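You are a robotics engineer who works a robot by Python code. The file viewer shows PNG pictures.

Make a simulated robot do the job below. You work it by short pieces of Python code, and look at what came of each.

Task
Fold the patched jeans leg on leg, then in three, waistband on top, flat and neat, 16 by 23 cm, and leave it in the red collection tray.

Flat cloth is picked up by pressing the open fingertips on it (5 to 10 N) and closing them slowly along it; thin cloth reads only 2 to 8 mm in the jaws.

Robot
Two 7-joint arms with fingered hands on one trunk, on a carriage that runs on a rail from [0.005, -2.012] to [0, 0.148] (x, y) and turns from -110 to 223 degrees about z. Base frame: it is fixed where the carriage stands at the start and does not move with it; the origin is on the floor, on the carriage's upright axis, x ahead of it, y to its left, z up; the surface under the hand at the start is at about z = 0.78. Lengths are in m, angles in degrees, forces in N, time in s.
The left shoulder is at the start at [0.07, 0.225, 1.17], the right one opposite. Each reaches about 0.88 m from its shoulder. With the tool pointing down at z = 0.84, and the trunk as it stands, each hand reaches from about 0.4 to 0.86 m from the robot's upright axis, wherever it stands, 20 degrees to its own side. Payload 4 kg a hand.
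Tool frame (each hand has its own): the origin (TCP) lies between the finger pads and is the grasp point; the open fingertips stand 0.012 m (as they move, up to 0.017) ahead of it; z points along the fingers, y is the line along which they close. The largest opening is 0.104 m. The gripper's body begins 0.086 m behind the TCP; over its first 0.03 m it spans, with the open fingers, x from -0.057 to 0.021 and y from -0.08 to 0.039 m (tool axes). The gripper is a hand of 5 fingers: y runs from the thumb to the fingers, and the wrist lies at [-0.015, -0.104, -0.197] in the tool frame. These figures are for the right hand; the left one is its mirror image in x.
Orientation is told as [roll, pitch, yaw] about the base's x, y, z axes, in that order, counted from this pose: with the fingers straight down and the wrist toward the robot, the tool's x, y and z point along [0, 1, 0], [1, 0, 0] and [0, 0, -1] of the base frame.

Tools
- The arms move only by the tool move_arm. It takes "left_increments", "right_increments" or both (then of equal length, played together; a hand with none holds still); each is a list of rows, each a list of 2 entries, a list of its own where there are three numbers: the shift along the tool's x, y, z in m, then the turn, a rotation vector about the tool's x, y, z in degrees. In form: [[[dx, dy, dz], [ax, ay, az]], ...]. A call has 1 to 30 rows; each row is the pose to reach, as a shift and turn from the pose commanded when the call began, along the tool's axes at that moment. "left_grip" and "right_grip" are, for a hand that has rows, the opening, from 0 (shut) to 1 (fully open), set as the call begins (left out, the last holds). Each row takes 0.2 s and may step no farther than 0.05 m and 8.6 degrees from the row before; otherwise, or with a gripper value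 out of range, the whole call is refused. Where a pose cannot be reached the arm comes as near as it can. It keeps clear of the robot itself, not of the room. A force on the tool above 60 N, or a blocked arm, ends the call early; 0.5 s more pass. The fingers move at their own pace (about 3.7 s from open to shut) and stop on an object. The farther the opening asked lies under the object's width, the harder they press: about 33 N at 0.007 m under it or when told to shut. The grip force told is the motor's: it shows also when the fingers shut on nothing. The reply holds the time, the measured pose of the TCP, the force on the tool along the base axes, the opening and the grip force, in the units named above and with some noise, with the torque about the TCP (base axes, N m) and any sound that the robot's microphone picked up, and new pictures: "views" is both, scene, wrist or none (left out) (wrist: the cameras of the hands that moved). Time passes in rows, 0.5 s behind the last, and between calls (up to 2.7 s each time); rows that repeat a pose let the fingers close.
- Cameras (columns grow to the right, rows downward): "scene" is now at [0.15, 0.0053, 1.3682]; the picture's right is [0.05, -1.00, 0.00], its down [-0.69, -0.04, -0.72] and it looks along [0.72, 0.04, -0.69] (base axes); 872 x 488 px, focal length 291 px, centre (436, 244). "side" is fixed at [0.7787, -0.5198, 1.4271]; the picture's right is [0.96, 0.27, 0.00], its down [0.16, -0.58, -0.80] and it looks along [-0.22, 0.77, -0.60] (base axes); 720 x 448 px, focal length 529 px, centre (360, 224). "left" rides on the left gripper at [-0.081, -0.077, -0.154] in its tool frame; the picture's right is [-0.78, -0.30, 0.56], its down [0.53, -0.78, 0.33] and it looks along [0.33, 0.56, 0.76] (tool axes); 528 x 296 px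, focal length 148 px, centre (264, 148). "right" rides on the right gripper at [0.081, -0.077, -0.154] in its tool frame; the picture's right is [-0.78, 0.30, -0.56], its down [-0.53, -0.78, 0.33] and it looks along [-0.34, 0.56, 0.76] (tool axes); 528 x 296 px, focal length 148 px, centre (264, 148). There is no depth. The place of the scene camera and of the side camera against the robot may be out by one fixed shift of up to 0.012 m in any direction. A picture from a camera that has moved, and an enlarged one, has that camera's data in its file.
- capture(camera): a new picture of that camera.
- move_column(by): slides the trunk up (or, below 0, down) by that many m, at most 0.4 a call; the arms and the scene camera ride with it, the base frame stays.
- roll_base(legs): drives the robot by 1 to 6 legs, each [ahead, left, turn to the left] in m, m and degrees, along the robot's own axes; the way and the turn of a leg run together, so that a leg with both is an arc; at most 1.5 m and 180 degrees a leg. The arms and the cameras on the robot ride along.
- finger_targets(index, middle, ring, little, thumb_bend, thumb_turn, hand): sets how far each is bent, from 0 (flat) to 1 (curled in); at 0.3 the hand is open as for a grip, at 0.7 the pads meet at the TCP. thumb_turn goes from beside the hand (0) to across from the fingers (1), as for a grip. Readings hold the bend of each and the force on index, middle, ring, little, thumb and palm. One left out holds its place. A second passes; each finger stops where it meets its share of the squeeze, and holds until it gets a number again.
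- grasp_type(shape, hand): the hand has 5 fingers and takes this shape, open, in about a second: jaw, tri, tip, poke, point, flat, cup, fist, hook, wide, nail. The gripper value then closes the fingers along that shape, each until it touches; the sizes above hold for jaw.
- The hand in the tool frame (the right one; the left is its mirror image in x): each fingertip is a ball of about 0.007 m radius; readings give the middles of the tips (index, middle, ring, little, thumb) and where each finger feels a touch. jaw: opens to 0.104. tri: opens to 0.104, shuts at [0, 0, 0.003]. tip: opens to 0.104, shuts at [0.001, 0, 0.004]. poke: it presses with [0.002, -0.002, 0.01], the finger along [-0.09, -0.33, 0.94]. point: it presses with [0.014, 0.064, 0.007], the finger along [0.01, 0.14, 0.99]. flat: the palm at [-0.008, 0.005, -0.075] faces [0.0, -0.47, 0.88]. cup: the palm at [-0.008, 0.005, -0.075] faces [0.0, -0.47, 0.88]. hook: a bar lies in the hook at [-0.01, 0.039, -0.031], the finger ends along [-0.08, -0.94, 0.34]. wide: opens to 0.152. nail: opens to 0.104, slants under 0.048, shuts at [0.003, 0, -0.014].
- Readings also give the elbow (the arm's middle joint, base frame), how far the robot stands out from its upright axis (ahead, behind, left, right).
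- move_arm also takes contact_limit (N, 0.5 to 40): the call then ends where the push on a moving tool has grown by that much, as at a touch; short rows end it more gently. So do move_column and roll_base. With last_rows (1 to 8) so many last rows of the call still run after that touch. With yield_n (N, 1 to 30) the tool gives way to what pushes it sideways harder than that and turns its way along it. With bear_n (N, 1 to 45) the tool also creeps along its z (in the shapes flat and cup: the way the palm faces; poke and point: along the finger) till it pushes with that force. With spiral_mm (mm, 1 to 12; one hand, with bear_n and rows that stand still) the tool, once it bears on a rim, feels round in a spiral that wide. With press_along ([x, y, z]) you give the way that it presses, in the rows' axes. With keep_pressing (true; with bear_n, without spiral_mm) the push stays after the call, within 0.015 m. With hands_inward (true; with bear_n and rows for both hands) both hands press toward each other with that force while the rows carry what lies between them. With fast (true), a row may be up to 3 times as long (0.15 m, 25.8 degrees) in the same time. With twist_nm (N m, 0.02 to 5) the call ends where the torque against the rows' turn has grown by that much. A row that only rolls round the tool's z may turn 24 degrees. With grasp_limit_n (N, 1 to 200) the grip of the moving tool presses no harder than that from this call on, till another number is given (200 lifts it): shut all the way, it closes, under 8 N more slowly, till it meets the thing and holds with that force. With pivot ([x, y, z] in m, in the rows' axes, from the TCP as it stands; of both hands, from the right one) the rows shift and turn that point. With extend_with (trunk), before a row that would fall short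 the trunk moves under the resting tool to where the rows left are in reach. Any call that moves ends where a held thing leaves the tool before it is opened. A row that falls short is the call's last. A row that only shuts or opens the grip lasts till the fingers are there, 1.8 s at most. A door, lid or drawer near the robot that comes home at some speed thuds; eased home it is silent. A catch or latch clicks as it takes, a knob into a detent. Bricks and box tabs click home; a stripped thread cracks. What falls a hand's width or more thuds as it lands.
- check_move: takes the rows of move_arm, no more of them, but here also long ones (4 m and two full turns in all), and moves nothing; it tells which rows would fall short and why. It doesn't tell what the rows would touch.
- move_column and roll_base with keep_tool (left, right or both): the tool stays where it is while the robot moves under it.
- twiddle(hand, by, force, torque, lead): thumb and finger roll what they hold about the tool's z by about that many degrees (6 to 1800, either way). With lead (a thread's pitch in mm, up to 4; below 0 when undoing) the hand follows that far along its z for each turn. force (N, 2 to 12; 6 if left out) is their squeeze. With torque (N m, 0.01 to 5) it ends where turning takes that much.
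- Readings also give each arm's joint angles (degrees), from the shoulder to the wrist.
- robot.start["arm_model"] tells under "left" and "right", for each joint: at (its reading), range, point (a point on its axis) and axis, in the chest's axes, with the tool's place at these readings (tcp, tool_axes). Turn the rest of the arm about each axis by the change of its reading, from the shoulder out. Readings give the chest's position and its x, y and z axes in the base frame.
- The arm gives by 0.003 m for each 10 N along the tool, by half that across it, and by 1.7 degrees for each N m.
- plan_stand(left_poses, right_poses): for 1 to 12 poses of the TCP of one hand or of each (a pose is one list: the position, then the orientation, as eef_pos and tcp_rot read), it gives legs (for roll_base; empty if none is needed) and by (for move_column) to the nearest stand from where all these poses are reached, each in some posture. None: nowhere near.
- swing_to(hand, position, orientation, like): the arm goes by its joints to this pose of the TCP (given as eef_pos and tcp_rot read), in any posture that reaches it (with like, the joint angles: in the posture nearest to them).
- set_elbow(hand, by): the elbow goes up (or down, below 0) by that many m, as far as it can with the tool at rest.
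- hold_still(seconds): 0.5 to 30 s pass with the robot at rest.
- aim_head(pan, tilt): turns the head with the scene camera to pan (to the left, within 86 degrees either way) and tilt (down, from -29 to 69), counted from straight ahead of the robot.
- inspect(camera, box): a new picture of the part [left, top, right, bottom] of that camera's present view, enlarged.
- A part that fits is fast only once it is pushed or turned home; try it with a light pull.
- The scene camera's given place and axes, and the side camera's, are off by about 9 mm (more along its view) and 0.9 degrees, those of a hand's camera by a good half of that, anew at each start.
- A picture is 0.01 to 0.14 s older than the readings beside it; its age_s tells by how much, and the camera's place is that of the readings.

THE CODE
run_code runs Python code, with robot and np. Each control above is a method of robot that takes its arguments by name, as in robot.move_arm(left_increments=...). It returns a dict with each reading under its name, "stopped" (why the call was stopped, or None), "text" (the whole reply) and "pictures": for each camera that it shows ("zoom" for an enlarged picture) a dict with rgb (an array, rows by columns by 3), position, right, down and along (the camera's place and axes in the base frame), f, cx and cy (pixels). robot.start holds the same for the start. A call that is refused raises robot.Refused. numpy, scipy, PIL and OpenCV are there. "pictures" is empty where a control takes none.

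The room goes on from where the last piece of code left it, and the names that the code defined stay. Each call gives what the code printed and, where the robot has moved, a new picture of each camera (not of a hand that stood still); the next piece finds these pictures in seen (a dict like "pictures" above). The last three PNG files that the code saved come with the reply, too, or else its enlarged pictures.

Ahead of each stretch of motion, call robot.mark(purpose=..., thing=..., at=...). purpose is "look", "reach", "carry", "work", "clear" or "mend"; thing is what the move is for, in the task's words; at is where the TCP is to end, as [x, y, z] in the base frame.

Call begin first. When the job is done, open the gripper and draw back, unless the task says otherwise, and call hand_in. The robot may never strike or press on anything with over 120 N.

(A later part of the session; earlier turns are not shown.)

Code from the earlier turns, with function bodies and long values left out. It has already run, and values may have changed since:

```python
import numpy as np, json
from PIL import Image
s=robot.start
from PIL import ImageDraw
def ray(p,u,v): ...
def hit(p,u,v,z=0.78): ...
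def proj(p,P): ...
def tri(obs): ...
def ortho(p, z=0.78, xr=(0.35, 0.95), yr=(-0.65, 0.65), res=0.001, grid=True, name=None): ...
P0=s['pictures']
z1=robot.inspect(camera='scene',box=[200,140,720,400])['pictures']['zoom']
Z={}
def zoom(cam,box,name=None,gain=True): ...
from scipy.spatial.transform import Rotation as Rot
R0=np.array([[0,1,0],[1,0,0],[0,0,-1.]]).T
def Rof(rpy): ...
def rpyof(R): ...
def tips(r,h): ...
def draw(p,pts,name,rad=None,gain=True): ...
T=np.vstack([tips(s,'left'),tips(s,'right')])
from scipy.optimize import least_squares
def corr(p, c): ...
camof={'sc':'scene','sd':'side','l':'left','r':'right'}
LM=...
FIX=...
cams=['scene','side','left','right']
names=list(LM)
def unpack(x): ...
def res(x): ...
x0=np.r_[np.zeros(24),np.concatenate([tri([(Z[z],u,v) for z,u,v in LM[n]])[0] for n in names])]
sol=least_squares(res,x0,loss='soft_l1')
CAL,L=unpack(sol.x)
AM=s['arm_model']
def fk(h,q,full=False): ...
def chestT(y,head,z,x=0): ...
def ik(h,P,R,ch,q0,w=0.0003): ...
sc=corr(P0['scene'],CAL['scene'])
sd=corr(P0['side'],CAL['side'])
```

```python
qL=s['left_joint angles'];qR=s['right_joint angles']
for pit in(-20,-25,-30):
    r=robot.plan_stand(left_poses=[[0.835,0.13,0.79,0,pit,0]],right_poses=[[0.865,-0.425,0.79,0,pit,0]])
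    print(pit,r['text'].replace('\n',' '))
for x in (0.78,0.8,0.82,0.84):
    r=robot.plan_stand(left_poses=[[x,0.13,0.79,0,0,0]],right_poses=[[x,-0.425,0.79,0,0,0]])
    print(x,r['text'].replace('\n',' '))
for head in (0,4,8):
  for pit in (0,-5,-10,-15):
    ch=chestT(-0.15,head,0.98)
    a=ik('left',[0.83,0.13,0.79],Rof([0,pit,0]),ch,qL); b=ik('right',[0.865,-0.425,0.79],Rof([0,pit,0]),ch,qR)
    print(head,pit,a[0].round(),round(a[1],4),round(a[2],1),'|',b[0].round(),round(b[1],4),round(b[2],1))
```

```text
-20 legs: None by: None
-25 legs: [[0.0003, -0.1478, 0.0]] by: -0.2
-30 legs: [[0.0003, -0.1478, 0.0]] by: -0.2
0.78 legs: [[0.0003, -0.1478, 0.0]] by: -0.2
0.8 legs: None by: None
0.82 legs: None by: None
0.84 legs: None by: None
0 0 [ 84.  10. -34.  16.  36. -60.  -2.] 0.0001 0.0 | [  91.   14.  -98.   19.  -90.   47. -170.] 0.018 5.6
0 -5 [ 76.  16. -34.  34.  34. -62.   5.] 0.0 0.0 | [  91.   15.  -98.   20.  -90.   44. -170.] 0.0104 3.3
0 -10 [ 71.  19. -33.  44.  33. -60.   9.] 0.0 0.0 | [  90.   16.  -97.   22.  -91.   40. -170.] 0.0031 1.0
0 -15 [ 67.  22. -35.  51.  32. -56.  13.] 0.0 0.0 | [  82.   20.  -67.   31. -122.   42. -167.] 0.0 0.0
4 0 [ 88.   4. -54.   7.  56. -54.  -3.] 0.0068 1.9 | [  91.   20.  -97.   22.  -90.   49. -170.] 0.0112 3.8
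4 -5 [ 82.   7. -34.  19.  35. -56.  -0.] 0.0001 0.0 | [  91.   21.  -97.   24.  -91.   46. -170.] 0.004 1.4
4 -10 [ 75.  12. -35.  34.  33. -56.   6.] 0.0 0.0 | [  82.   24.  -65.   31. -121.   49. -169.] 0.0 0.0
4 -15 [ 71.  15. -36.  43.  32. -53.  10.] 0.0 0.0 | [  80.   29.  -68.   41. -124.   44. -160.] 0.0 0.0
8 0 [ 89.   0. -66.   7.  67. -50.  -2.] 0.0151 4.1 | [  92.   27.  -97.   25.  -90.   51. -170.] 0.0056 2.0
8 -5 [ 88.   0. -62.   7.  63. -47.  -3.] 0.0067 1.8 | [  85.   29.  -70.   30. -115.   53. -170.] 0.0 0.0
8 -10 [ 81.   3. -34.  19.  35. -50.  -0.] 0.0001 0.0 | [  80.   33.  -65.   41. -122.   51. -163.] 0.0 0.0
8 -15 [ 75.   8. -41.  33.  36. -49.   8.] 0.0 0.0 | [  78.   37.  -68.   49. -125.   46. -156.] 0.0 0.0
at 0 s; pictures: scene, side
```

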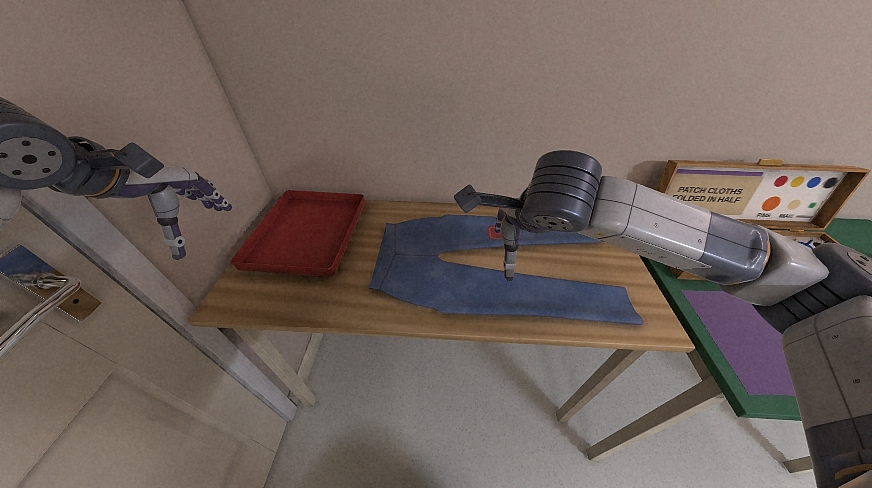

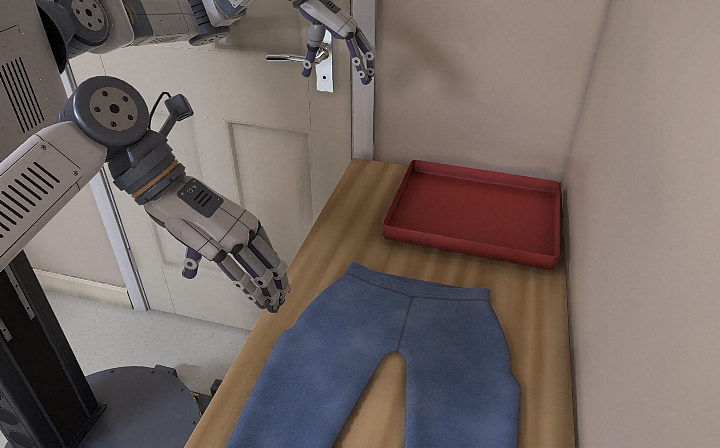

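```python
def rows_to(P0_,R0_,poses):
    return [[list(map(float,R0_.T@(np.array(P)-P0_))),list(map(float,Rot.from_matrix(R0_.T@R).as_rotvec(degrees=True)))] for P,R in poses]
Pl=np.array(s['left_eef_pos']);Rl=Rof(s['left_tcp_rot'])
# true reach: wrist level with shoulder
for x in (0.79,0.80,0.81,0.82,0.83,0.84):
    r=robot.check_move(left_increments=rows_to(Pl,Rl,[([x,0.22,0.975],Rof([0,0,0]))]))
    print(x,r['text'].replace('\n',' '))
def ori(yaw,pit=0,roll=0):
    # yaw about z after own pitch (neg = fingers forward, wrist back) and own roll
    return Rot.from_euler('z',yaw,degrees=True).as_matrix()@Rot.from_euler('y',pit,degrees=True).as_matrix()@Rot.from_euler('x',roll,degrees=True).as_matrix()@R0
def ps(P,R): return [float(v) for v in list(P)+list(rpyof(R))]
tests={'f1':dict(left_poses=[ps([0.55,0.12,0.79],ori(0)),ps([0.83,0.12,0.81],ori(0,-20))],right_poses=[ps([0.51,-0.425,0.79],ori(0)),ps([0.855,-0.425,0.81],ori(0,-25))]),
'f2L-':dict(left_poses=[ps([0.82,-0.445,0.79],ori(-90)),ps([0.80,-0.05,0.82],ori(-90,-30))]),
'f2L+':dict(left_poses=[ps([0.82,-0.445,0.79],ori(90)),ps([0.80,-0.05,0.82],ori(90,10))]),
'f2R+':dict(right_poses=[ps([0.82,-0.445,0.79],ori(90)),ps([0.80,-0.05,0.82],ori(90,10))]),
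'f3L+':dict(left_poses=[ps([0.75,0.175,0.79],ori(90)),ps([0.77,-0.22,0.84],ori(90,-30))]),
'f3L-':dict(left_poses=[ps([0.75,0.175,0.79],ori(-90)),ps([0.77,-0.22,0.84],ori(-90,20))]),
'f3R+':dict(right_poses=[ps([0.75,0.175,0.79],ori(90)),ps([0.77,-0.22,0.84],ori(90,-30))]),
'trayL':dict(left_poses=[ps([0.82,0.42,1.0],ori(0,-35)),ps([0.68,0.42,0.82],ori(0,-35))]),
}
for k,t in tests.items(): print(k,robot.plan_stand(**t)['text'].replace('\n',' '))
```

```text
0.79 every row is in reach left fingertips at the last pose, as now bent (base frame): [[0.848, 0.214, 0.972], [0.849, 0.231, 0.971], [0.85, 0.248, 0.975], [0.847, 0.263, 0.994], [0.731, 0.22, 0.973]]
0.8 every row is in reach left fingertips at the last pose, as now bent (base frame): [[0.858, 0.214, 0.972], [0.859, 0.231, 0.971], [0.86, 0.248, 0.975], [0.857, 0.263, 0.994], [0.741, 0.22, 0.973]]
0.81 every row is in reach left fingertips at the last pose, as now bent (base frame): [[0.868, 0.214, 0.972], [0.869, 0.231, 0.971], [0.87, 0.248, 0.975], [0.867, 0.263, 0.994], [0.751, 0.22, 0.973]]
0.82 every row is in reach left fingertips at the last pose, as now bent (base frame): [[0.878, 0.214, 0.972], [0.879, 0.231, 0.971], [0.88, 0.248, 0.975], [0.877, 0.263, 0.994], [0.761, 0.22, 0.973]]
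0.83 every row is in reach left fingertips at the last pose, as now bent (base frame): [[0.888, 0.214, 0.972], [0.889, 0.231, 0.971], [0.89, 0.248, 0.975], [0.887, 0.263, 0.994], [0.771, 0.22, 0.973]]
0.84 left hand would fall short: row 1 (row 1: the arm is stretched; short by 0.005 m and 0.0 degrees; no clear posture reaches the last pose from here; it does with the tool turned by [21.0, -21.0, 0.0] degrees about the base axes; with extend_with the robot looks for a place from which the rows are in reach) left fingertips at the last pose, as now bent (base frame): [[0.898, 0.214, 0.972], [0.899, 0.231, 0.971], [0.9, 0.248, 0.975], [0.897, 0.263, 0.994], [0.781, 0.22, 0.973]]
f1 legs: [[0.0002, -0.0728, 0.0]] by: -0.2
f2L- legs: None by: None
f2L+ legs: [[0.0008, -0.3728, 0.0], [0.0, 0.0, -60.0]] by: -0.1
f2R+ legs: None by: None
f3L+ legs: [[0.0003, -0.1509, 0.0], [0.0, 0.0, -60.0]] by: -0.2
f3L- legs: [[0.0, 0.0, -60.0]] by: -0.1
f3R+ legs: [[0.0002, -0.0728, 0.0], [0.0, 0.0, 60.0]] by: -0.2
trayL legs: [[-0.0002, 0.0772, 0.0], [0.0, 0.0, -15.0]] by: 0.0
at 0 s; pictures: scene, side
```

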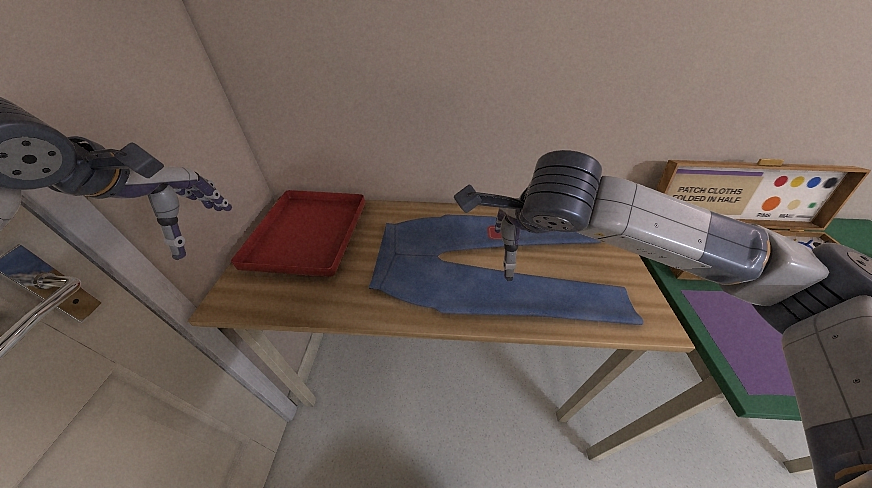

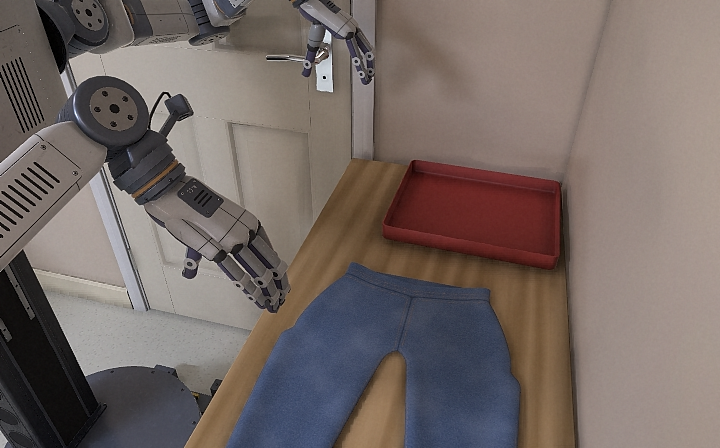

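```python
def simpath(h,poses,ch,q0,show=True,w=0.0003):
    q=np.array(q0,float);out=[]
    for P,R in poses:
        q,e,ea,pts=ik(h,P,R,ch,q,w)
        if e>0.0005: q,e,ea,pts=ik(h,P,R,ch,q,w/10)
        out.append(q)
        if show: print(h[0],np.round(P,3),q.round(),round(e,4),round(ea,1),'elbow',pts[3].round(2),'wr',pts[5].round(2))
    return out
ch=chestT(-0.15,0,1.04)
pr=[([0.51,-0.255,0.87],ori(0)),([0.515,-0.425,0.83],ori(0)),([0.515,-0.425,0.79],ori(0,-4)),([0.6,-0.425,0.88],ori(0,-4)),([0.69,-0.425,0.90],ori(0,-6)),([0.78,-0.425,0.88],ori(0,-10)),([0.82,-0.425,0.85],ori(0,-14)),([0.855,-0.425,0.81],ori(0,-16))]
pl=[([0.47,0.258,0.926],ori(0)),([0.555,0.12,0.83],ori(0)),([0.555,0.12,0.79],ori(0,-4)),([0.62,0.12,0.88],ori(0,-4)),([0.69,0.12,0.91],ori(0,-4)),([0.77,0.12,0.88],ori(0,-4)),([0.815,0.12,0.81],ori(0,-6))]
a=simpath('right',pr,ch,qR); b=simpath('left',pl,ch,qL)
print('fold2')
ch=chestT(-0.40,-60,1.04)
c=simpath('left',[([0.75,-0.4,0.92],ori(-30)),([0.78,-0.42,0.9],ori(30)),([0.82,-0.445,0.79],ori(90,-4)),([0.81,-0.25,0.98],ori(90)),([0.80,-0.05,0.82],ori(90,10))],ch,b[-1])
print('fold3')
ch=chestT(-0.2,-60,1.04)
d=simpath('left',[([0.75,0.175,0.79],ori(90,4)),([0.76,-0.03,0.99],ori(90,-10)),([0.77,-0.22,0.84],ori(90,-30)),([0.78,-0.23,0.79],ori(90,-5))],ch,c[-1])
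print(hit(sc,738,415,0.76),hit(sc,642,250,0.76),hit(sc,670,162,0.95))
```

```text
r [ 0.51  -0.255  0.87 ] [  77.   39.  -70.  123. -129.   97. -106.] 0.0 0.0 elbow [ 0.34 -0.57  0.99] wr [ 0.41 -0.27  1.07]
r [ 0.515 -0.425  0.83 ] [  70.   69.  -70.  124. -125.   74. -123.] 0.0 0.0 elbow [ 0.21 -0.68  1.  ] wr [ 0.41 -0.44  1.03]
r [ 0.515 -0.425  0.79 ] [  64.   70.  -72.  125. -136.   67. -118.] 0.0 0.0 elbow [ 0.19 -0.69  0.99] wr [ 0.4  -0.44  0.98]
r [ 0.6   -0.425  0.88 ] [  76.   59.  -68.  109. -123.   74. -131.] 0.0 0.0 elbow [ 0.26 -0.66  1.  ] wr [ 0.48 -0.44  1.07]
r [ 0.69  -0.425  0.9  ] [  81.   48.  -68.   88. -124.   70. -141.] 0.0 0.0 elbow [ 0.31 -0.62  1.01] wr [ 0.57 -0.44  1.09]
r [ 0.78  -0.425  0.88 ] [  81.   37.  -69.   66. -126.   59. -149.] 0.0 0.0 elbow [ 0.35 -0.56  1.  ] wr [ 0.64 -0.44  1.06]
r [ 0.82  -0.425  0.85 ] [  79.   31.  -70.   55. -128.   49. -152.] 0.0 0.0 elbow [ 0.37 -0.54  0.99] wr [ 0.67 -0.44  1.02]
r [ 0.855 -0.425  0.81 ] [  77.   23.  -69.   38. -126.   39. -160.] 0.0 0.0 elbow [ 0.38 -0.49  0.98] wr [ 0.7  -0.44  0.97]
l [0.47  0.258 0.926] [ 21.  74.   5. 120.  71. -88.  27.] 0.0 0.0 elbow [0.12 0.4  0.96] wr [0.37 0.27 1.12]
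l [0.555 0.12  0.83 ] [ 39.  45. -25. 116.  41. -94.  35.] 0.0 0.0 elbow [0.24 0.31 0.86] wr [0.45 0.14 1.03]
l [0.555 0.12  0.79 ] [ 31.  46. -25. 118.  35. -85.  37.] 0.0 0.0 elbow [0.21 0.31 0.84] wr [0.44 0.14 0.98]
l [0.62 0.12 0.88] [ 50.  39. -27. 104.  39. -93.  30.] 0.0 0.0 elbow [0.29 0.28 0.88] wr [0.5  0.14 1.07]
l [0.69 0.12 0.91] [ 61.  32. -30.  86.  38. -90.  23.] 0.0 0.0 elbow [0.34 0.25 0.92] wr [0.57 0.14 1.1 ]
l [0.77 0.12 0.88] [ 68.  24. -34.  62.  35. -77.  15.] 0.0 0.0 elbow [0.37 0.2  0.94] wr [0.65 0.14 1.07]
l [0.815 0.12  0.81 ] [ 68.  19. -35.  45.  33. -61.  10.] 0.0 0.0 elbow [0.38 0.17 0.93] wr [0.69 0.14 1.  ]
fold2
l [ 0.75 -0.4   0.92] [  17.   51.   49.  103.   36. -113.   -4.] 0.0 0.0 elbow [ 0.5  -0.27  0.85] wr [ 0.67 -0.33  1.12]
l [ 0.78 -0.42  0.9 ] [  44.   30.   37.   97.  -34. -113.   20.] 0.0 0.0 elbow [ 0.49 -0.44  0.84] wr [ 0.68 -0.46  1.1 ]
l [ 0.82  -0.445  0.79 ] [  57.   28.   34.   49.  -60. -113.   87.] 0.0 0.0 elbow [ 0.51 -0.48  0.89] wr [ 0.8  -0.56  0.98]
l [ 0.81 -0.25  0.98] [  70.   44.   41.   64.  -75. -113.   50.] 0.0 0.0 elbow [ 0.56 -0.42  0.98] wr [ 0.79 -0.35  1.18]
l [ 0.8  -0.05  0.82] [ 53.  57.  81.  56. -69. -90.  43.] 0.0 0.0 elbow [ 0.55 -0.32  0.94] wr [ 0.78 -0.12  1.03]
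fold3
l [0.75  0.175 0.79 ] [ 46.  48.  89.  72. -69. -84.  35.] 0.0 0.0 elbow [ 0.54 -0.15  0.89] wr [0.73 0.08 0.99]
l [ 0.76 -0.03  0.99] [  66.   35.   47.   80.  -90. -105.   39.] 0.0 0.0 elbow [ 0.54 -0.26  0.94] wr [ 0.74 -0.17  1.17]
l [ 0.77 -0.22  0.84] [  54.   17.   39.   60.  -96. -111.   76.] 0.0 0.0 elbow [ 0.46 -0.32  0.86] wr [ 0.75 -0.41  0.96]
l [ 0.78 -0.23  0.79] [  57.   16.   51.   66.  -81. -107.   76.] 0.0 0.0 elbow [ 0.46 -0.33  0.87] wr [ 0.77 -0.35  0.98]
[ 0.33374561 -0.57049075  0.76      ] [ 0.77869245 -0.58570728  0.76      ] [ 0.96808354 -0.65715508  0.95      ]
at 0 s; pictures: none, as the robot has not moved
```

```python
ST=s
def show(r,keys=('eef_pos','tcp_rot','ft_force','gripper_width','finger_force','joint angles','elbow')):
    global ST
    ST=r
    print('t',r['time_s'],'stopped',r['stopped'],'base',r.get('robot x, y, heading'),'chest',r.get('chest position'))
    for h in('left','right'):
        print(' ',h,{k:r.get(h+'_'+k) for k in keys})
def pose(h,r=None):
    r=r or ST
    return np.array(r[h+'_eef_pos']),Rof(r[h+'_tcp_rot'])
def curch(r=None):
    r=r or ST
    return np.array(r['chest position']),np.array(r['chest axes']).T
ch=chestT(-0.15,5,0.98)
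pr=[([0.52,-0.21,0.81],ori(5)),([0.7,-0.35,0.84],ori(5,-4)),([0.866,-0.425,0.83],ori(0,-8)),([0.866,-0.425,0.79],ori(0,-8)),([0.82,-0.425,0.86],ori(0,-10)),([0.69,-0.425,0.90],ori(0,-15)),([0.6,-0.425,0.87],ori(0,-25)),([0.53,-0.425,0.82],ori(0,-35))]
pl=[([0.436,0.30,0.866],ori(5)),([0.65,0.2,0.85],ori(0,-4)),([0.828,0.12,0.83],ori(0,-8)),([0.828,0.12,0.79],ori(0,-8)),([0.77,0.12,0.88],ori(0,-10)),([0.69,0.12,0.91],ori(0,-15)),([0.62,0.12,0.88],ori(0,-25)),([0.57,0.12,0.82],ori(0,-35))]
a=simpath('right',pr,ch,qR); b=simpath('left',pl,ch,qL)
robot.mark(purpose='reach',thing='patched jeans',at=[0.866,-0.425,0.79])
r=robot.roll_base(legs=[[-0.0065,-0.149,5.0]]); show(r); print(r['text'])
```

```text
r [ 0.52 -0.21  0.81] [  77.   39.  -70.  122. -129.   97. -106.] 0.0 0.0 elbow [ 0.38 -0.54  0.93] wr [ 0.42 -0.23  1.01]
r [ 0.7  -0.35  0.84] [  79.   47.  -66.   90. -124.   74. -140.] 0.0 0.0 elbow [ 0.35 -0.58  0.94] wr [ 0.58 -0.38  1.03]
r [ 0.866 -0.425  0.83 ] [  90.   25.  -79.   28. -107.   51. -170.] 0.0001 0.0 elbow [ 0.42 -0.46  0.98] wr [ 0.73 -0.44  1.01]
r [ 0.866 -0.425  0.79 ] [  86.   25.  -79.   28. -108.   47. -169.] 0.0 0.0 elbow [ 0.42 -0.46  0.96] wr [ 0.74 -0.44  0.97]
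r [ 0.82  -0.425  0.86 ] [  91.   39.  -80.   56. -115.   56. -153.] 0.0 0.0 elbow [ 0.38 -0.54  0.99] wr [ 0.68 -0.44  1.04]
r [ 0.69  -0.425  0.9  ] [  92.   61.  -78.   98. -124.   65. -133.] 0.0 0.0 elbow [ 0.3  -0.64  0.99] wr [ 0.54 -0.44  1.06]
r [ 0.6   -0.425  0.87 ] [  85.   76.  -79.  125. -142.   61. -114.] 0.0 0.0 elbow [ 0.22 -0.68  0.97] wr [ 0.42 -0.44  1.  ]
r [ 0.53  -0.425  0.82 ] [   3.   28.   13.  141. -162.   73. -163.] 0.0005 0.3 elbow [ 0.14 -0.53  0.68] wr [ 0.33 -0.44  0.92]
l [0.436 0.3   0.866] [ 22.  75.   4. 119.  71. -87.  27.] 0.0 0.0 elbow [0.07 0.41 0.9 ] wr [0.33 0.31 1.06]
l [0.65 0.2  0.85] [ 60.  37. -28.  88.  44. -88.  17.] 0.0 0.0 elbow [0.28 0.3  0.86] wr [0.53 0.22 1.04]
l [0.828 0.12  0.83 ] [ 82.   8. -37.  28.  35. -59.   5.] 0.0 0.0 elbow [0.38 0.15 0.95] wr [0.7  0.14 1.01]
l [0.828 0.12  0.79 ] [ 78.   8. -37.  29.  35. -56.   5.] 0.0 0.0 elbow [0.38 0.15 0.93] wr [0.7  0.14 0.97]
l [0.77 0.12 0.88] [ 74.  18. -36.  61.  34. -75.  15.] 0.0 0.0 elbow [0.36 0.2  0.91] wr [0.63 0.14 1.06]
l [0.69 0.12 0.91] [ 66.  28. -32.  89.  34. -85.  24.] 0.0 0.0 elbow [0.32 0.25 0.87] wr [0.54 0.14 1.07]
l [0.62 0.12 0.88] [ 49.  37. -27. 113.  28. -80.  32.] 0.0 0.0 elbow [0.25 0.29 0.81] wr [0.44 0.14 1.01]
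l [0.57 0.12 0.82] [ 26.  42. -22. 127.  13. -66.  39.] 0.0 0.0 elbow [0.16 0.31 0.75] wr [0.37 0.14 0.92]
t 2.0 stopped None base [-0.0021, -0.1529, 4.8] chest [0.0003, -0.1483, 1.1696]
  left {'eef_pos': [0.4361, 0.2995, 1.0554], 'tcp_rot': [0.0, 0.0, 5.0], 'ft_force': [0.1, 0.3, -0.1], 'gripper_width': 0.1035, 'finger_force': 0.0, 'joint angles': [22.5, 74.5, 3.2, 119.3, 71.1, -87.4, 27.4], 'elbow': [0.074, 0.412, 1.094]}
  right {'eef_pos': [0.5173, -0.2086, 0.9989], 'tcp_rot': [0.0, 0.0, 5.1], 'ft_force': [-0.1, -0.1, 0.1], 'gripper_width': 0.1037, 'finger_force': 0.1, 'joint angles': [77.1, 38.9, -70.4, 122.7, -129.3, 96.9, -105.6], 'elbow': [0.377, -0.541, 1.114]}
time_s: 2.0
left_eef_pos: [0.4361, 0.2995, 1.0554]
left_tcp_rot: [0.0, 0.0, 5.0]
left_ft_force: [0.1, 0.3, -0.1]
left_moment: [-0.03, 0.01, -0.02]
left_gripper_width: 0.1035
left_finger_force: 0.0
left_shape: jaw
left_bend: [0.3, 0.3, 0.3, 0.3, 0.3, 0.97]
left_finger forces: [0.0, 0.1, 0.0, 0.1, 0.0, 0.0]
left_fingertips: [[-0.0059, 0.0591, 0.0025], [0.0116, 0.0588, 0.0043], [0.0283, 0.0602, -0.0001], [0.043, 0.0569, -0.019], [0.0, -0.0595, 0.0024]]
left_joint angles: [22.5, 74.5, 3.2, 119.3, 71.1, -87.4, 27.4]
left_elbow: [0.074, 0.412, 1.094]
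right_eef_pos: [0.5173, -0.2086, 0.9989]
right_tcp_rot: [0.0, 0.0, 5.1]
right_ft_force: [-0.1, -0.1, 0.1]
right_moment: [0.02, -0.01, 0.0]
right_gripper_width: 0.1037
right_finger_force: 0.1
right_shape: jaw
right_bend: [0.3, 0.3, 0.3, 0.3, 0.3, 0.97]
right_finger forces: [0.1, 0.0, 0.0, 0.0, 0.0, 0.0]
right_fingertips: [[0.006, 0.0574, 0.0034], [-0.0106, 0.0592, 0.0038], [-0.0284, 0.0592, 0.0007], [-0.0434, 0.0567, -0.0186], [-0.0003, -0.0593, 0.0027]]
right_joint angles: [77.1, 38.9, -70.4, 122.7, -129.3, 96.9, -105.6]
right_elbow: [0.377, -0.541, 1.114]
trunk travel left (down, up): [-0.665, 0.275]
robot x, y, heading: [-0.0021, -0.1529, 4.8]
stands out: [0.59, 0.3, 0.63, 2.09]
chest position: [0.0003, -0.1483, 1.1696]
chest axes: [[0.9961, 0.0877, -0.0001], [-0.0877, 0.9961, -0.0007], [0.0, 0.0007, 1.0]]
head pan, tilt: [3.0, 43.8]
at 2 s; pictures: scene, right, left, side
```

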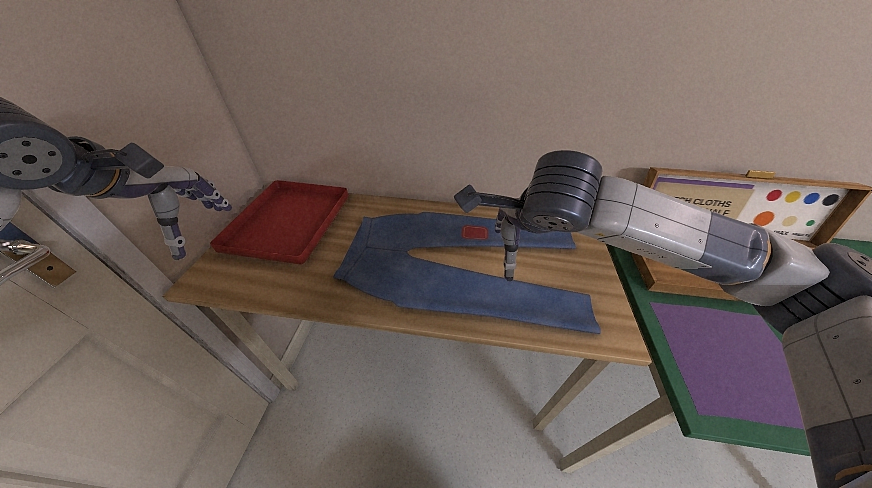

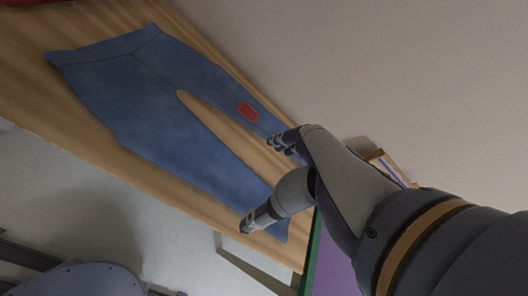

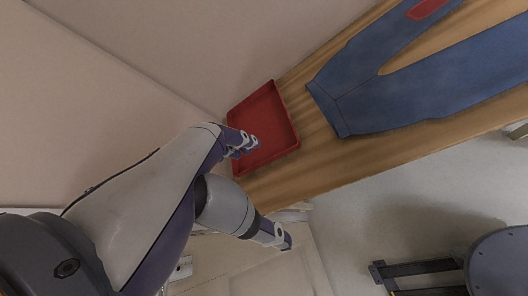

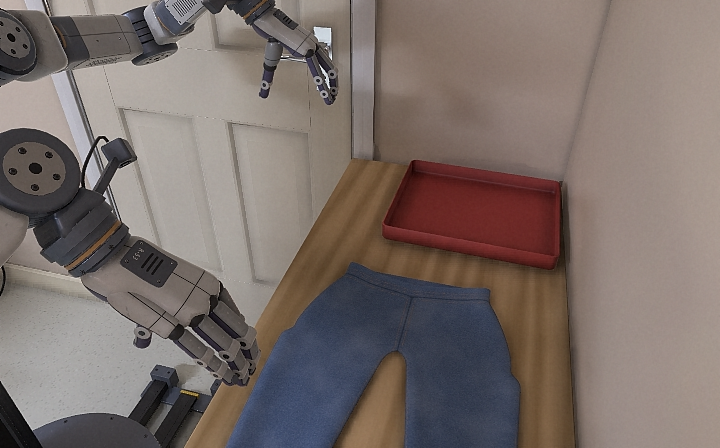

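```python
from scipy.interpolate import PchipInterpolator, CubicSpline
from scipy.spatial.transform import RotationSpline, Slerp
def flow(way,n,ts=None,ease=True):
    # way: list of (P,R) incl. start; returns n poses
    Ps=np.array([w[0] for w in way],float)
    if ts is None:
        d=np.linalg.norm(np.diff(Ps,axis=0),axis=1)+np.array([0.1*np.linalg.norm(Rot.from_matrix(way[i][1].T@way[i+1][1]).as_rotvec()) for i in range(len(way)-1)])+1e-6
        ts=np.r_[0,np.cumsum(d)]/d.sum()
    u=np.arange(1,n+1)/n
    if ease: u=0.35*u+0.65*(0.5-0.5*np.cos(np.pi*u))
    f=PchipInterpolator(ts,Ps) if len(way)>2 else (lambda t:Ps[0]+np.outer(t,Ps[1]-Ps[0]))
    sl=Slerp(ts,Rot.from_matrix([w[1] for w in way]))
    u=np.clip(u,0,1)
    return list(zip(f(u),sl(u).as_matrix()))
def mk(L=None,Rr=None):
    kw={}
    if L is not None: kw['left_increments']=rows_to(*pose('left'),L)
    if Rr is not None: kw['right_increments']=rows_to(*pose('right'),Rr)
    return kw
def chk(L=None,Rr=None):
    t=robot.check_move(**mk(L,Rr))['text']; print(t); return t
def go(L=None,Rr=None,**k):
    r=robot.move_arm(**mk(L,Rr),**k); show(r); return r
def cc(cam,p=None):
    p=p or robot.capture(camera=cam)['pictures'][cam]
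    return corr(p,CAL[cam])
def cz(cam,box,name=None): return corr(zoom(cam,box,name),CAL[cam])
Lp=flow([pose('left'),(np.array([0.822,0.12,1.03]),ori(0,-8))],14)
Rp=flow([pose('right'),(np.array([0.860,-0.425,1.03]),ori(0,-8))],14)
t=chk(Lp,Rp)
if 'every row is in reach' in t:
    robot.mark(purpose='reach',thing='patched jeans, far leg',at=[0.86,-0.425,0.84])
    r=go(Lp,Rp,left_grip=0.34,right_grip=0.34)
    r=robot.move_column(by=-0.19); show(r); print(r['left_fingertips'],r['right_fingertips'])
```

```text
every row is in reach
left fingertips at the last pose, as now bent (base frame): [[0.88, 0.114, 1.035], [0.881, 0.131, 1.034], [0.881, 0.148, 1.038], [0.876, 0.163, 1.057], [0.764, 0.119, 1.02]]
right fingertips at the last pose, as now bent (base frame): [[0.918, -0.42, 1.035], [0.919, -0.437, 1.034], [0.918, -0.454, 1.038], [0.914, -0.469, 1.056], [0.802, -0.426, 1.02]]
t 5.4 stopped None base [-0.002, -0.1531, 4.8] chest [0.0001, -0.1491, 1.1696]
  left {'eef_pos': [0.8212, 0.119, 1.0304], 'tcp_rot': [0.3, -7.9, -0.2], 'ft_force': [0.2, -0.1, 0.3], 'gripper_width': 0.0366, 'finger_force': 0.0, 'joint angles': [81.3, 9.9, -38.9, 33.1, 36.5, -62.0, 7.0], 'elbow': [0.381, 0.156, 1.134]}
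  right {'eef_pos': [0.8598, -0.4256, 1.03], 'tcp_rot': [0.0, -7.9, 0.2], 'ft_force': [0.3, 0.0, 0.2], 'gripper_width': 0.0347, 'finger_force': 0.1, 'joint angles': [87.3, 25.9, -65.7, 32.2, -118.6, 55.6, -169.6], 'elbow': [0.414, -0.4721, 1.163]}
t 8.2 stopped None base [-0.0021, -0.1531, 4.8] chest [0.0, -0.1492, 0.9802]
  left {'eef_pos': [0.8215, 0.119, 0.841], 'tcp_rot': [0.2, -8.0, -0.1], 'ft_force': [0.0, 0.1, 0.1], 'gripper_width': 0.0366, 'finger_force': 0.0, 'joint angles': [81.4, 10.0, -39.8, 33.0, 37.3, -61.8, 7.2], 'elbow': [0.38, 0.157, 0.9451]}
  right {'eef_pos': [0.8596, -0.426, 0.8411], 'tcp_rot': [0.0, -8.0, 0.1], 'ft_force': [0.0, -0.3, 0.1], 'gripper_width': 0.0347, 'finger_force': 0.0, 'joint angles': [86.9, 26.0, -64.6, 32.4, -119.6, 55.9, -169.6], 'elbow': [0.414, -0.472, 0.972]}
[[-0.0055, 0.0239, 0.0046], [0.0116, 0.0254, 0.0027], [0.0263, 0.0253, 0.0], [0.0425, 0.028, -0.0121], [0.0001, -0.0256, 0.0027]] [[0.0056, 0.0249, 0.0034], [-0.0104, 0.0246, 0.0038], [-0.0271, 0.0269, -0.0002], [-0.0434, 0.0274, -0.0121], [0.0001, -0.0247, 0.0029]]
at 8 s; pictures: scene, right, left, side
```

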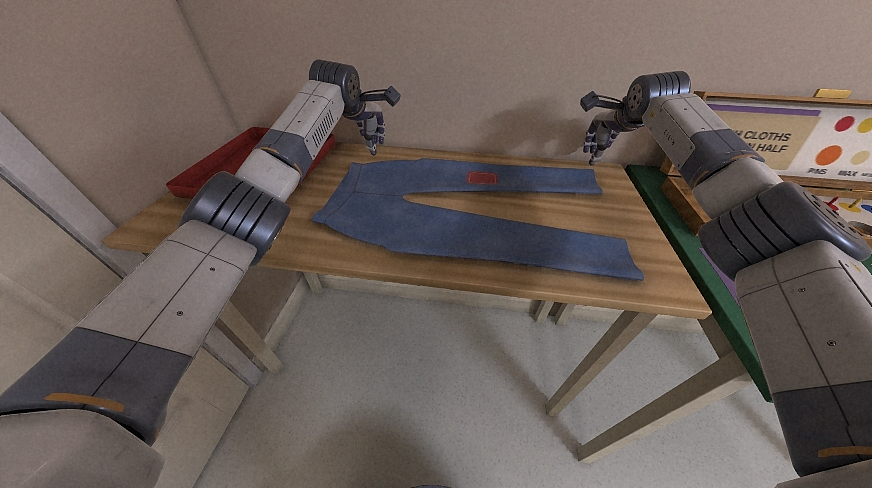

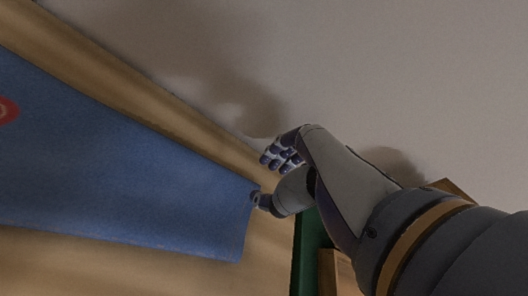

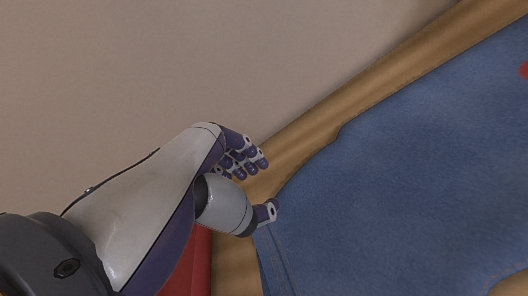

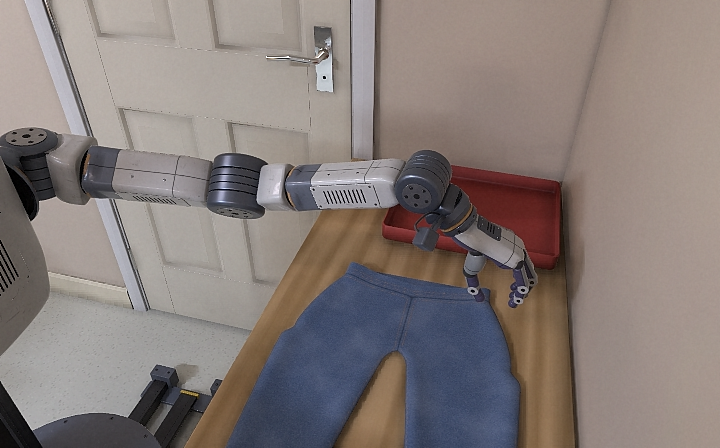

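```python
pr_=cz('right',[130,100,330,290]); pl_=cz('left',[200,100,400,290])
A=ortho(pr_,z=0.788,xr=(0.72,0.96),yr=(-0.5,-0.25),res=0.0005)
B=ortho(pl_,z=0.788,xr=(0.72,0.96),yr=(-0.03,0.22),res=0.0005)
def hcat(ims,name):
    W=sum(i.width for i in ims);H=max(i.height for i in ims);I=Image.new('RGB',(W,H));x=0
    for i in ims: I.paste(i,(x,0));x+=i.width
    I.save(name)
hcat([B,A],'o1.png')
ps_=cz('scene',[290,110,670,300]); ortho(ps_,z=0.788,xr=(0.44,0.98),yr=(-0.55,0.3),res=0.0007,name='o2.png')
T=np.vstack([tips(ST,'left'),tips(ST,'right')]); draw(ps_,T,'z1.png',0.007)
```

```text
at 8 s; pictures: o1.png, o2.png, z1.png
```

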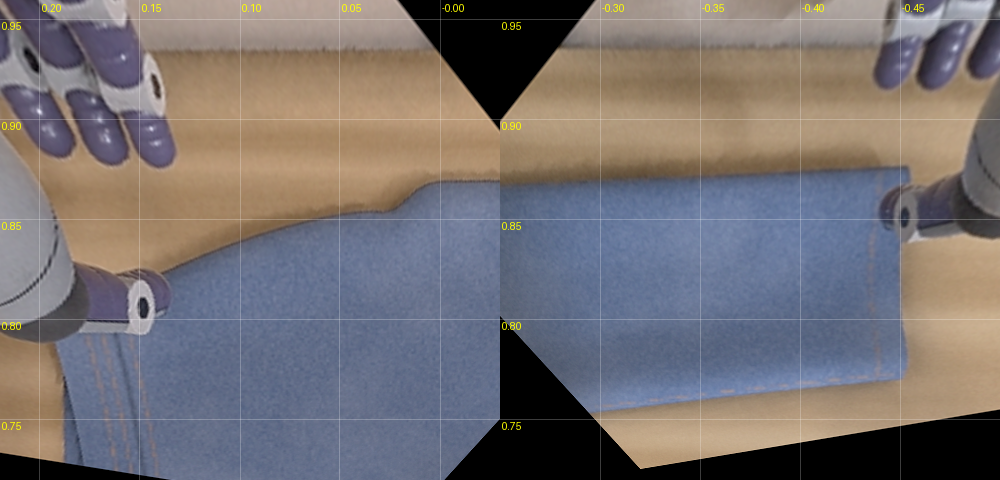

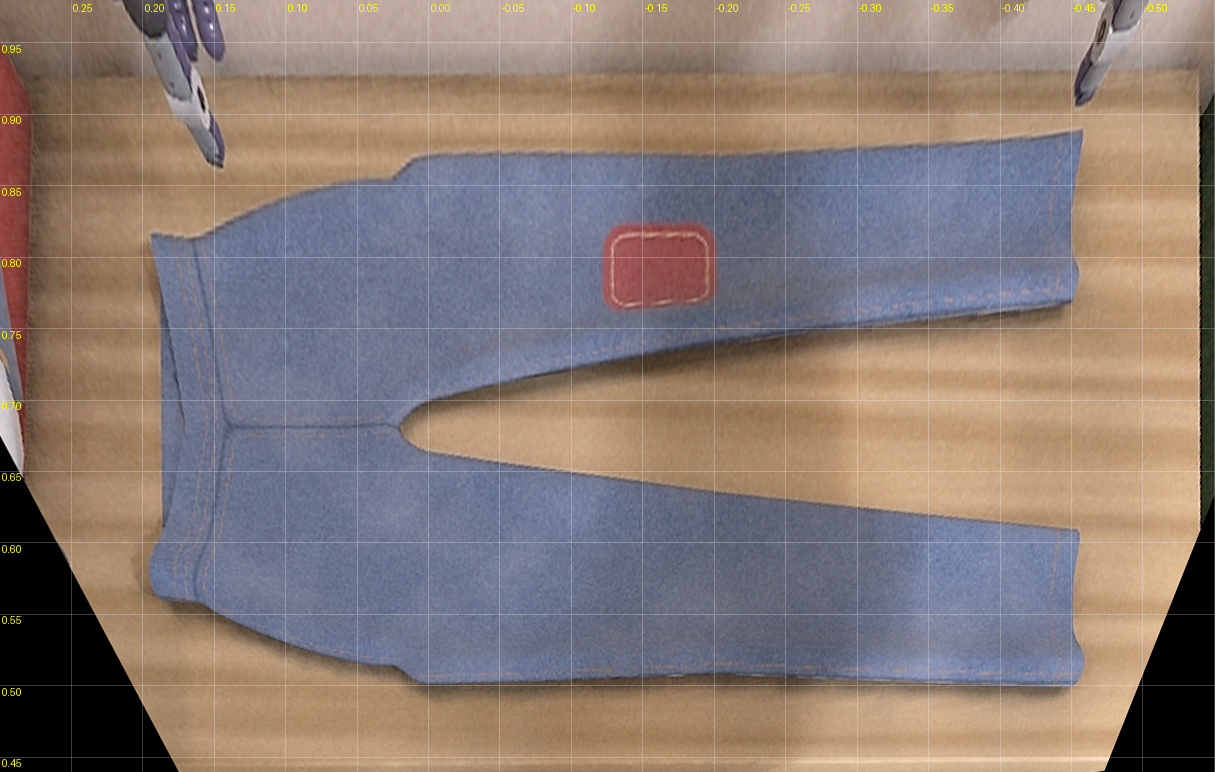

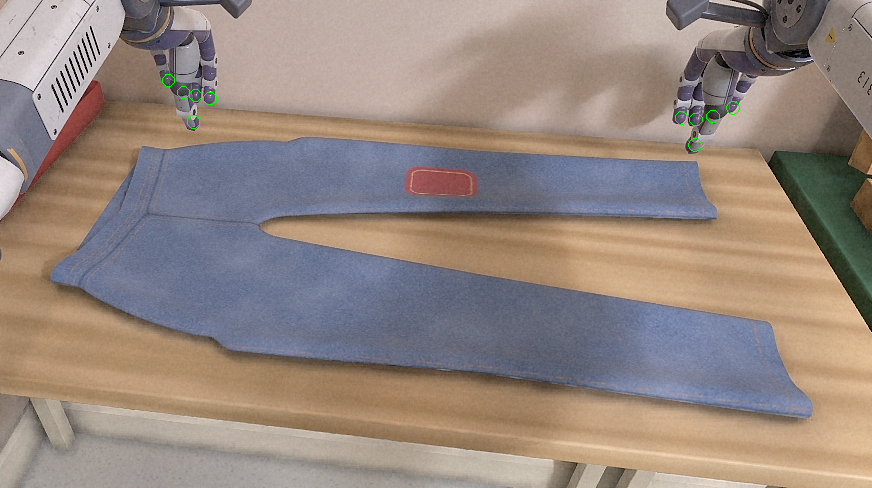

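```python
Lp=flow([pose('left'),(np.array([0.824,0.12,0.812]),ori(0,-5.5)),(np.array([0.824,0.12,0.790]),ori(0,-5.5))],8,ease=False)
Rp=flow([pose('right'),(np.array([0.862,-0.42,0.812]),ori(0,-5.5)),(np.array([0.862,-0.42,0.790]),ori(0,-5.5))],8,ease=False)
t=chk(Lp,Rp)
if 'every row is in reach' in t:
    robot.mark(purpose='reach',thing='patched jeans, far leg',at=[0.862,-0.42,0.794])
    r=go(Lp,Rp,contact_limit=4)
    print(r['left_finger forces'],r['right_finger forces'])
    still=lambda n:[[[0,0,0],[0,0,0]]]*n
    r=robot.move_arm(left_increments=still(4),right_increments=still(4),bear_n=8); show(r)
    print(r['left_finger forces'],r['right_finger forces']); print(tips(r,'left').round(4),tips(r,'right').round(4))
    pr_=cz('right',[190,120,330,240],'z1.png'); pl_=cz('left',[200,120,340,240],'z2.png'); p3=cz('side',[440,270,560,360],'z3.png')
```

```text
every row is in reach
left fingertips at the last pose, as now bent (base frame): [[0.848, 0.114, 0.787], [0.849, 0.131, 0.788], [0.849, 0.147, 0.791], [0.851, 0.162, 0.804], [0.799, 0.12, 0.784]]
right fingertips at the last pose, as now bent (base frame): [[0.888, -0.414, 0.787], [0.887, -0.431, 0.787], [0.888, -0.447, 0.791], [0.888, -0.463, 0.803], [0.838, -0.42, 0.783]]
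t 10.9 stopped stopped in row 8 (right hand): the force on the tool changed by as much as was asked; the commanded pose now lies on the row's line, as far along as the tool got base [-0.0021, -0.1531, 4.8] chest [-0.0005, -0.1493, 0.9802]
  left {'eef_pos': [0.8237, 0.1198, 0.7961], 'tcp_rot': [-0.1, -5.7, -0.1], 'ft_force': [0.4, 0.0, 2.8], 'gripper_width': 0.0354, 'finger_force': 0.0, 'joint angles': [80.7, 7.5, -39.1, 25.2, 37.7, -57.5, 4.1], 'elbow': [0.383, 0.142, 0.941]}
  right {'eef_pos': [0.8619, -0.4195, 0.7969], 'tcp_rot': [0.1, -5.5, 0.0], 'ft_force': [0.9, -0.3, 2.6], 'gripper_width': 0.0343, 'finger_force': 0.1, 'joint angles': [85.1, 21.7, -64.8, 24.4, -117.9, 53.0, -173.1], 'elbow': [0.42, -0.448, 0.961]}
[0.1, 0.0, 0.0, 0.0, 0.0, 0.0] [0.0, 0.0, 0.1, 0.0, 0.0, 0.0]
t 12.0 stopped None base [-0.0021, -0.1531, 4.8] chest [-0.0017, -0.1493, 0.9804]
  left {'eef_pos': [0.8233, 0.1196, 0.7957], 'tcp_rot': [-0.2, -5.5, 0.3], 'ft_force': [0.8, 0.2, 7.0], 'gripper_width': 0.0357, 'finger_force': 0.0, 'joint angles': [81.1, 6.9, -39.0, 23.6, 37.6, -57.0, 4.0], 'elbow': [0.384, 0.139, 0.944]}
  right {'eef_pos': [0.8611, -0.4195, 0.7962], 'tcp_rot': [0.1, -5.6, 0.1], 'ft_force': [0.1, -0.5, 7.1], 'gripper_width': 0.0352, 'finger_force': 0.1, 'joint angles': [84.9, 21.7, -64.8, 24.3, -117.8, 52.8, -173.2], 'elbow': [0.42, -0.447, 0.96]}
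[0.0, 0.0, 0.0, 0.0, 0.0, 0.0] [0.0, 0.1, 0.0, 0.0, 0.1, 0.0]
[[0.8476 0.1142 0.7934]
 [0.8488 0.1313 0.7954]
 [0.8484 0.146  0.798 ]
 [0.8498 0.1623 0.8103]
 [0.7979 0.1193 0.7901]] [[ 0.8862 -0.4139  0.7953]
 [ 0.886  -0.4298  0.7948]
 [ 0.8879 -0.4466  0.799 ]
 [ 0.8873 -0.4629  0.8108]
 [ 0.8368 -0.4194  0.7909]]
at 12 s; pictures: scene, right, left, side, z1.png, z2.png, z3.png
```

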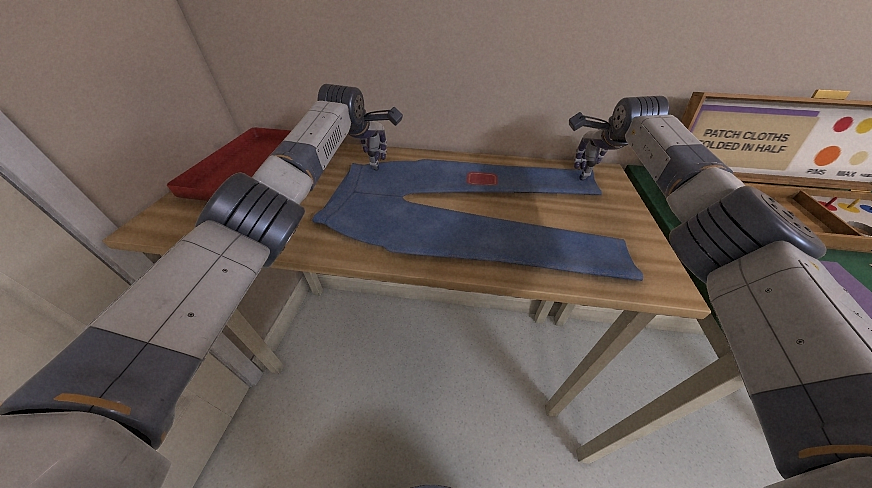

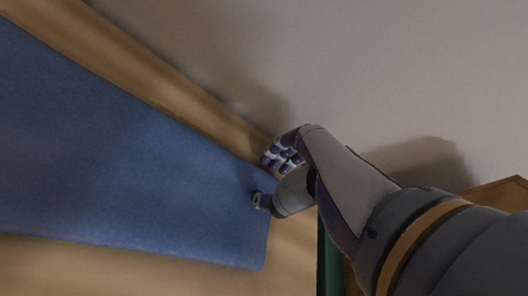

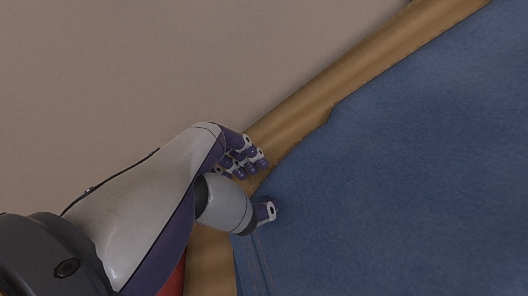

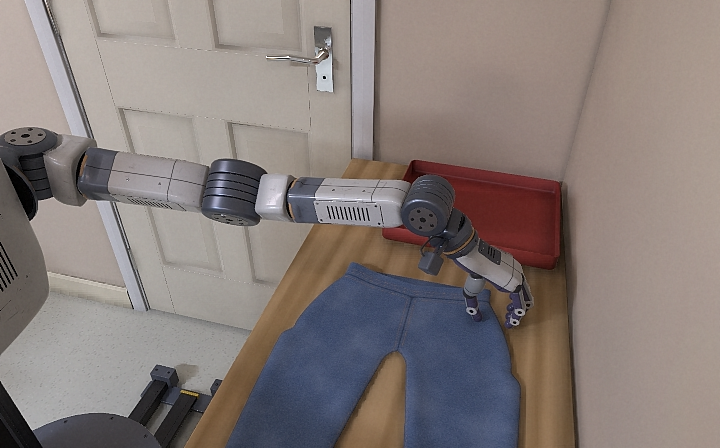

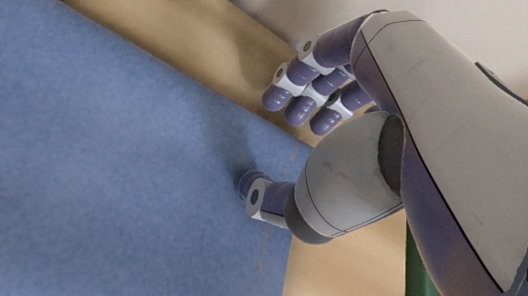

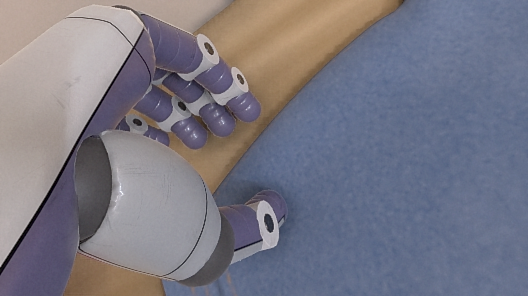

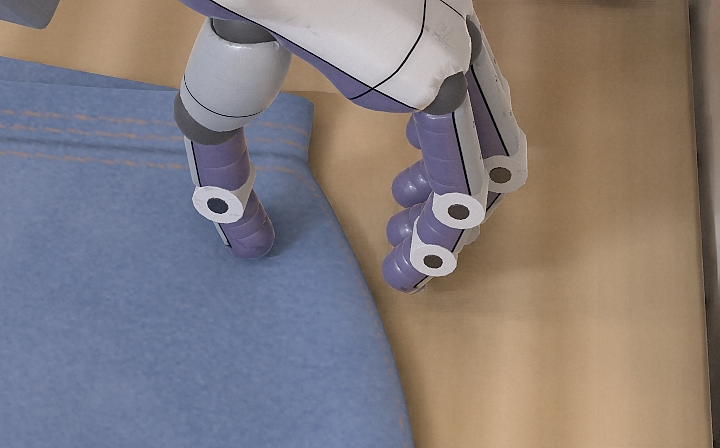

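```python
robot.mark(purpose='reach',thing='patched jeans, far leg',at=[0.861,-0.42,0.795])
r=robot.move_arm(left_increments=still(8),right_increments=still(8),bear_n=7,left_grip=0,right_grip=0); show(r)
print(r['left_finger forces'],r['right_finger forces']); print(tips(r,'left').round(4),tips(r,'right').round(4))
pr_=cz('right',[190,120,330,240],'z1.png'); pl_=cz('left',[200,120,340,240],'z2.png'); p3=cz('side',[440,270,560,360],'z3.png')
```

```text
t 15.9 stopped None base [-0.0021, -0.1531, 4.8] chest [-0.0016, -0.1493, 0.9803]
  left {'eef_pos': [0.8246, 0.1202, 0.7924], 'tcp_rot': [-0.2, -5.8, 0.4], 'ft_force': [1.3, 0.6, 6.5], 'gripper_width': 0.0, 'finger_force': 33.2, 'joint angles': [80.9, 6.9, -39.0, 23.4, 37.5, -56.3, 4.0], 'elbow': [0.384, 0.139, 0.942]}
  right {'eef_pos': [0.8615, -0.4196, 0.795], 'tcp_rot': [0.1, -5.8, 0.1], 'ft_force': [0.0, -1.1, 7.3], 'gripper_width': 0.0, 'finger_force': 33.1, 'joint angles': [84.8, 21.8, -64.9, 24.5, -117.8, 52.5, -173.0], 'elbow': [0.42, -0.448, 0.96]}
[0.0, 0.1, 0.0, 0.0, 0.0, 0.0] [0.0, 0.1, 0.1, 0.0, 0.0, 0.0]
[[0.8276 0.1126 0.789 ]
 [0.8251 0.1327 0.7904]
 [0.8249 0.1487 0.7916]
 [0.8247 0.1623 0.8045]
 [0.8277 0.1227 0.7916]] [[ 0.8654 -0.413   0.79  ]
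 [ 0.8637 -0.4329  0.792 ]
 [ 0.8605 -0.4474  0.7952]
 [ 0.8618 -0.461   0.8065]
 [ 0.8533 -0.4187  0.791 ]]
at 16 s; pictures: scene, right, left, side, z1.png, z2.png, z3.png
```

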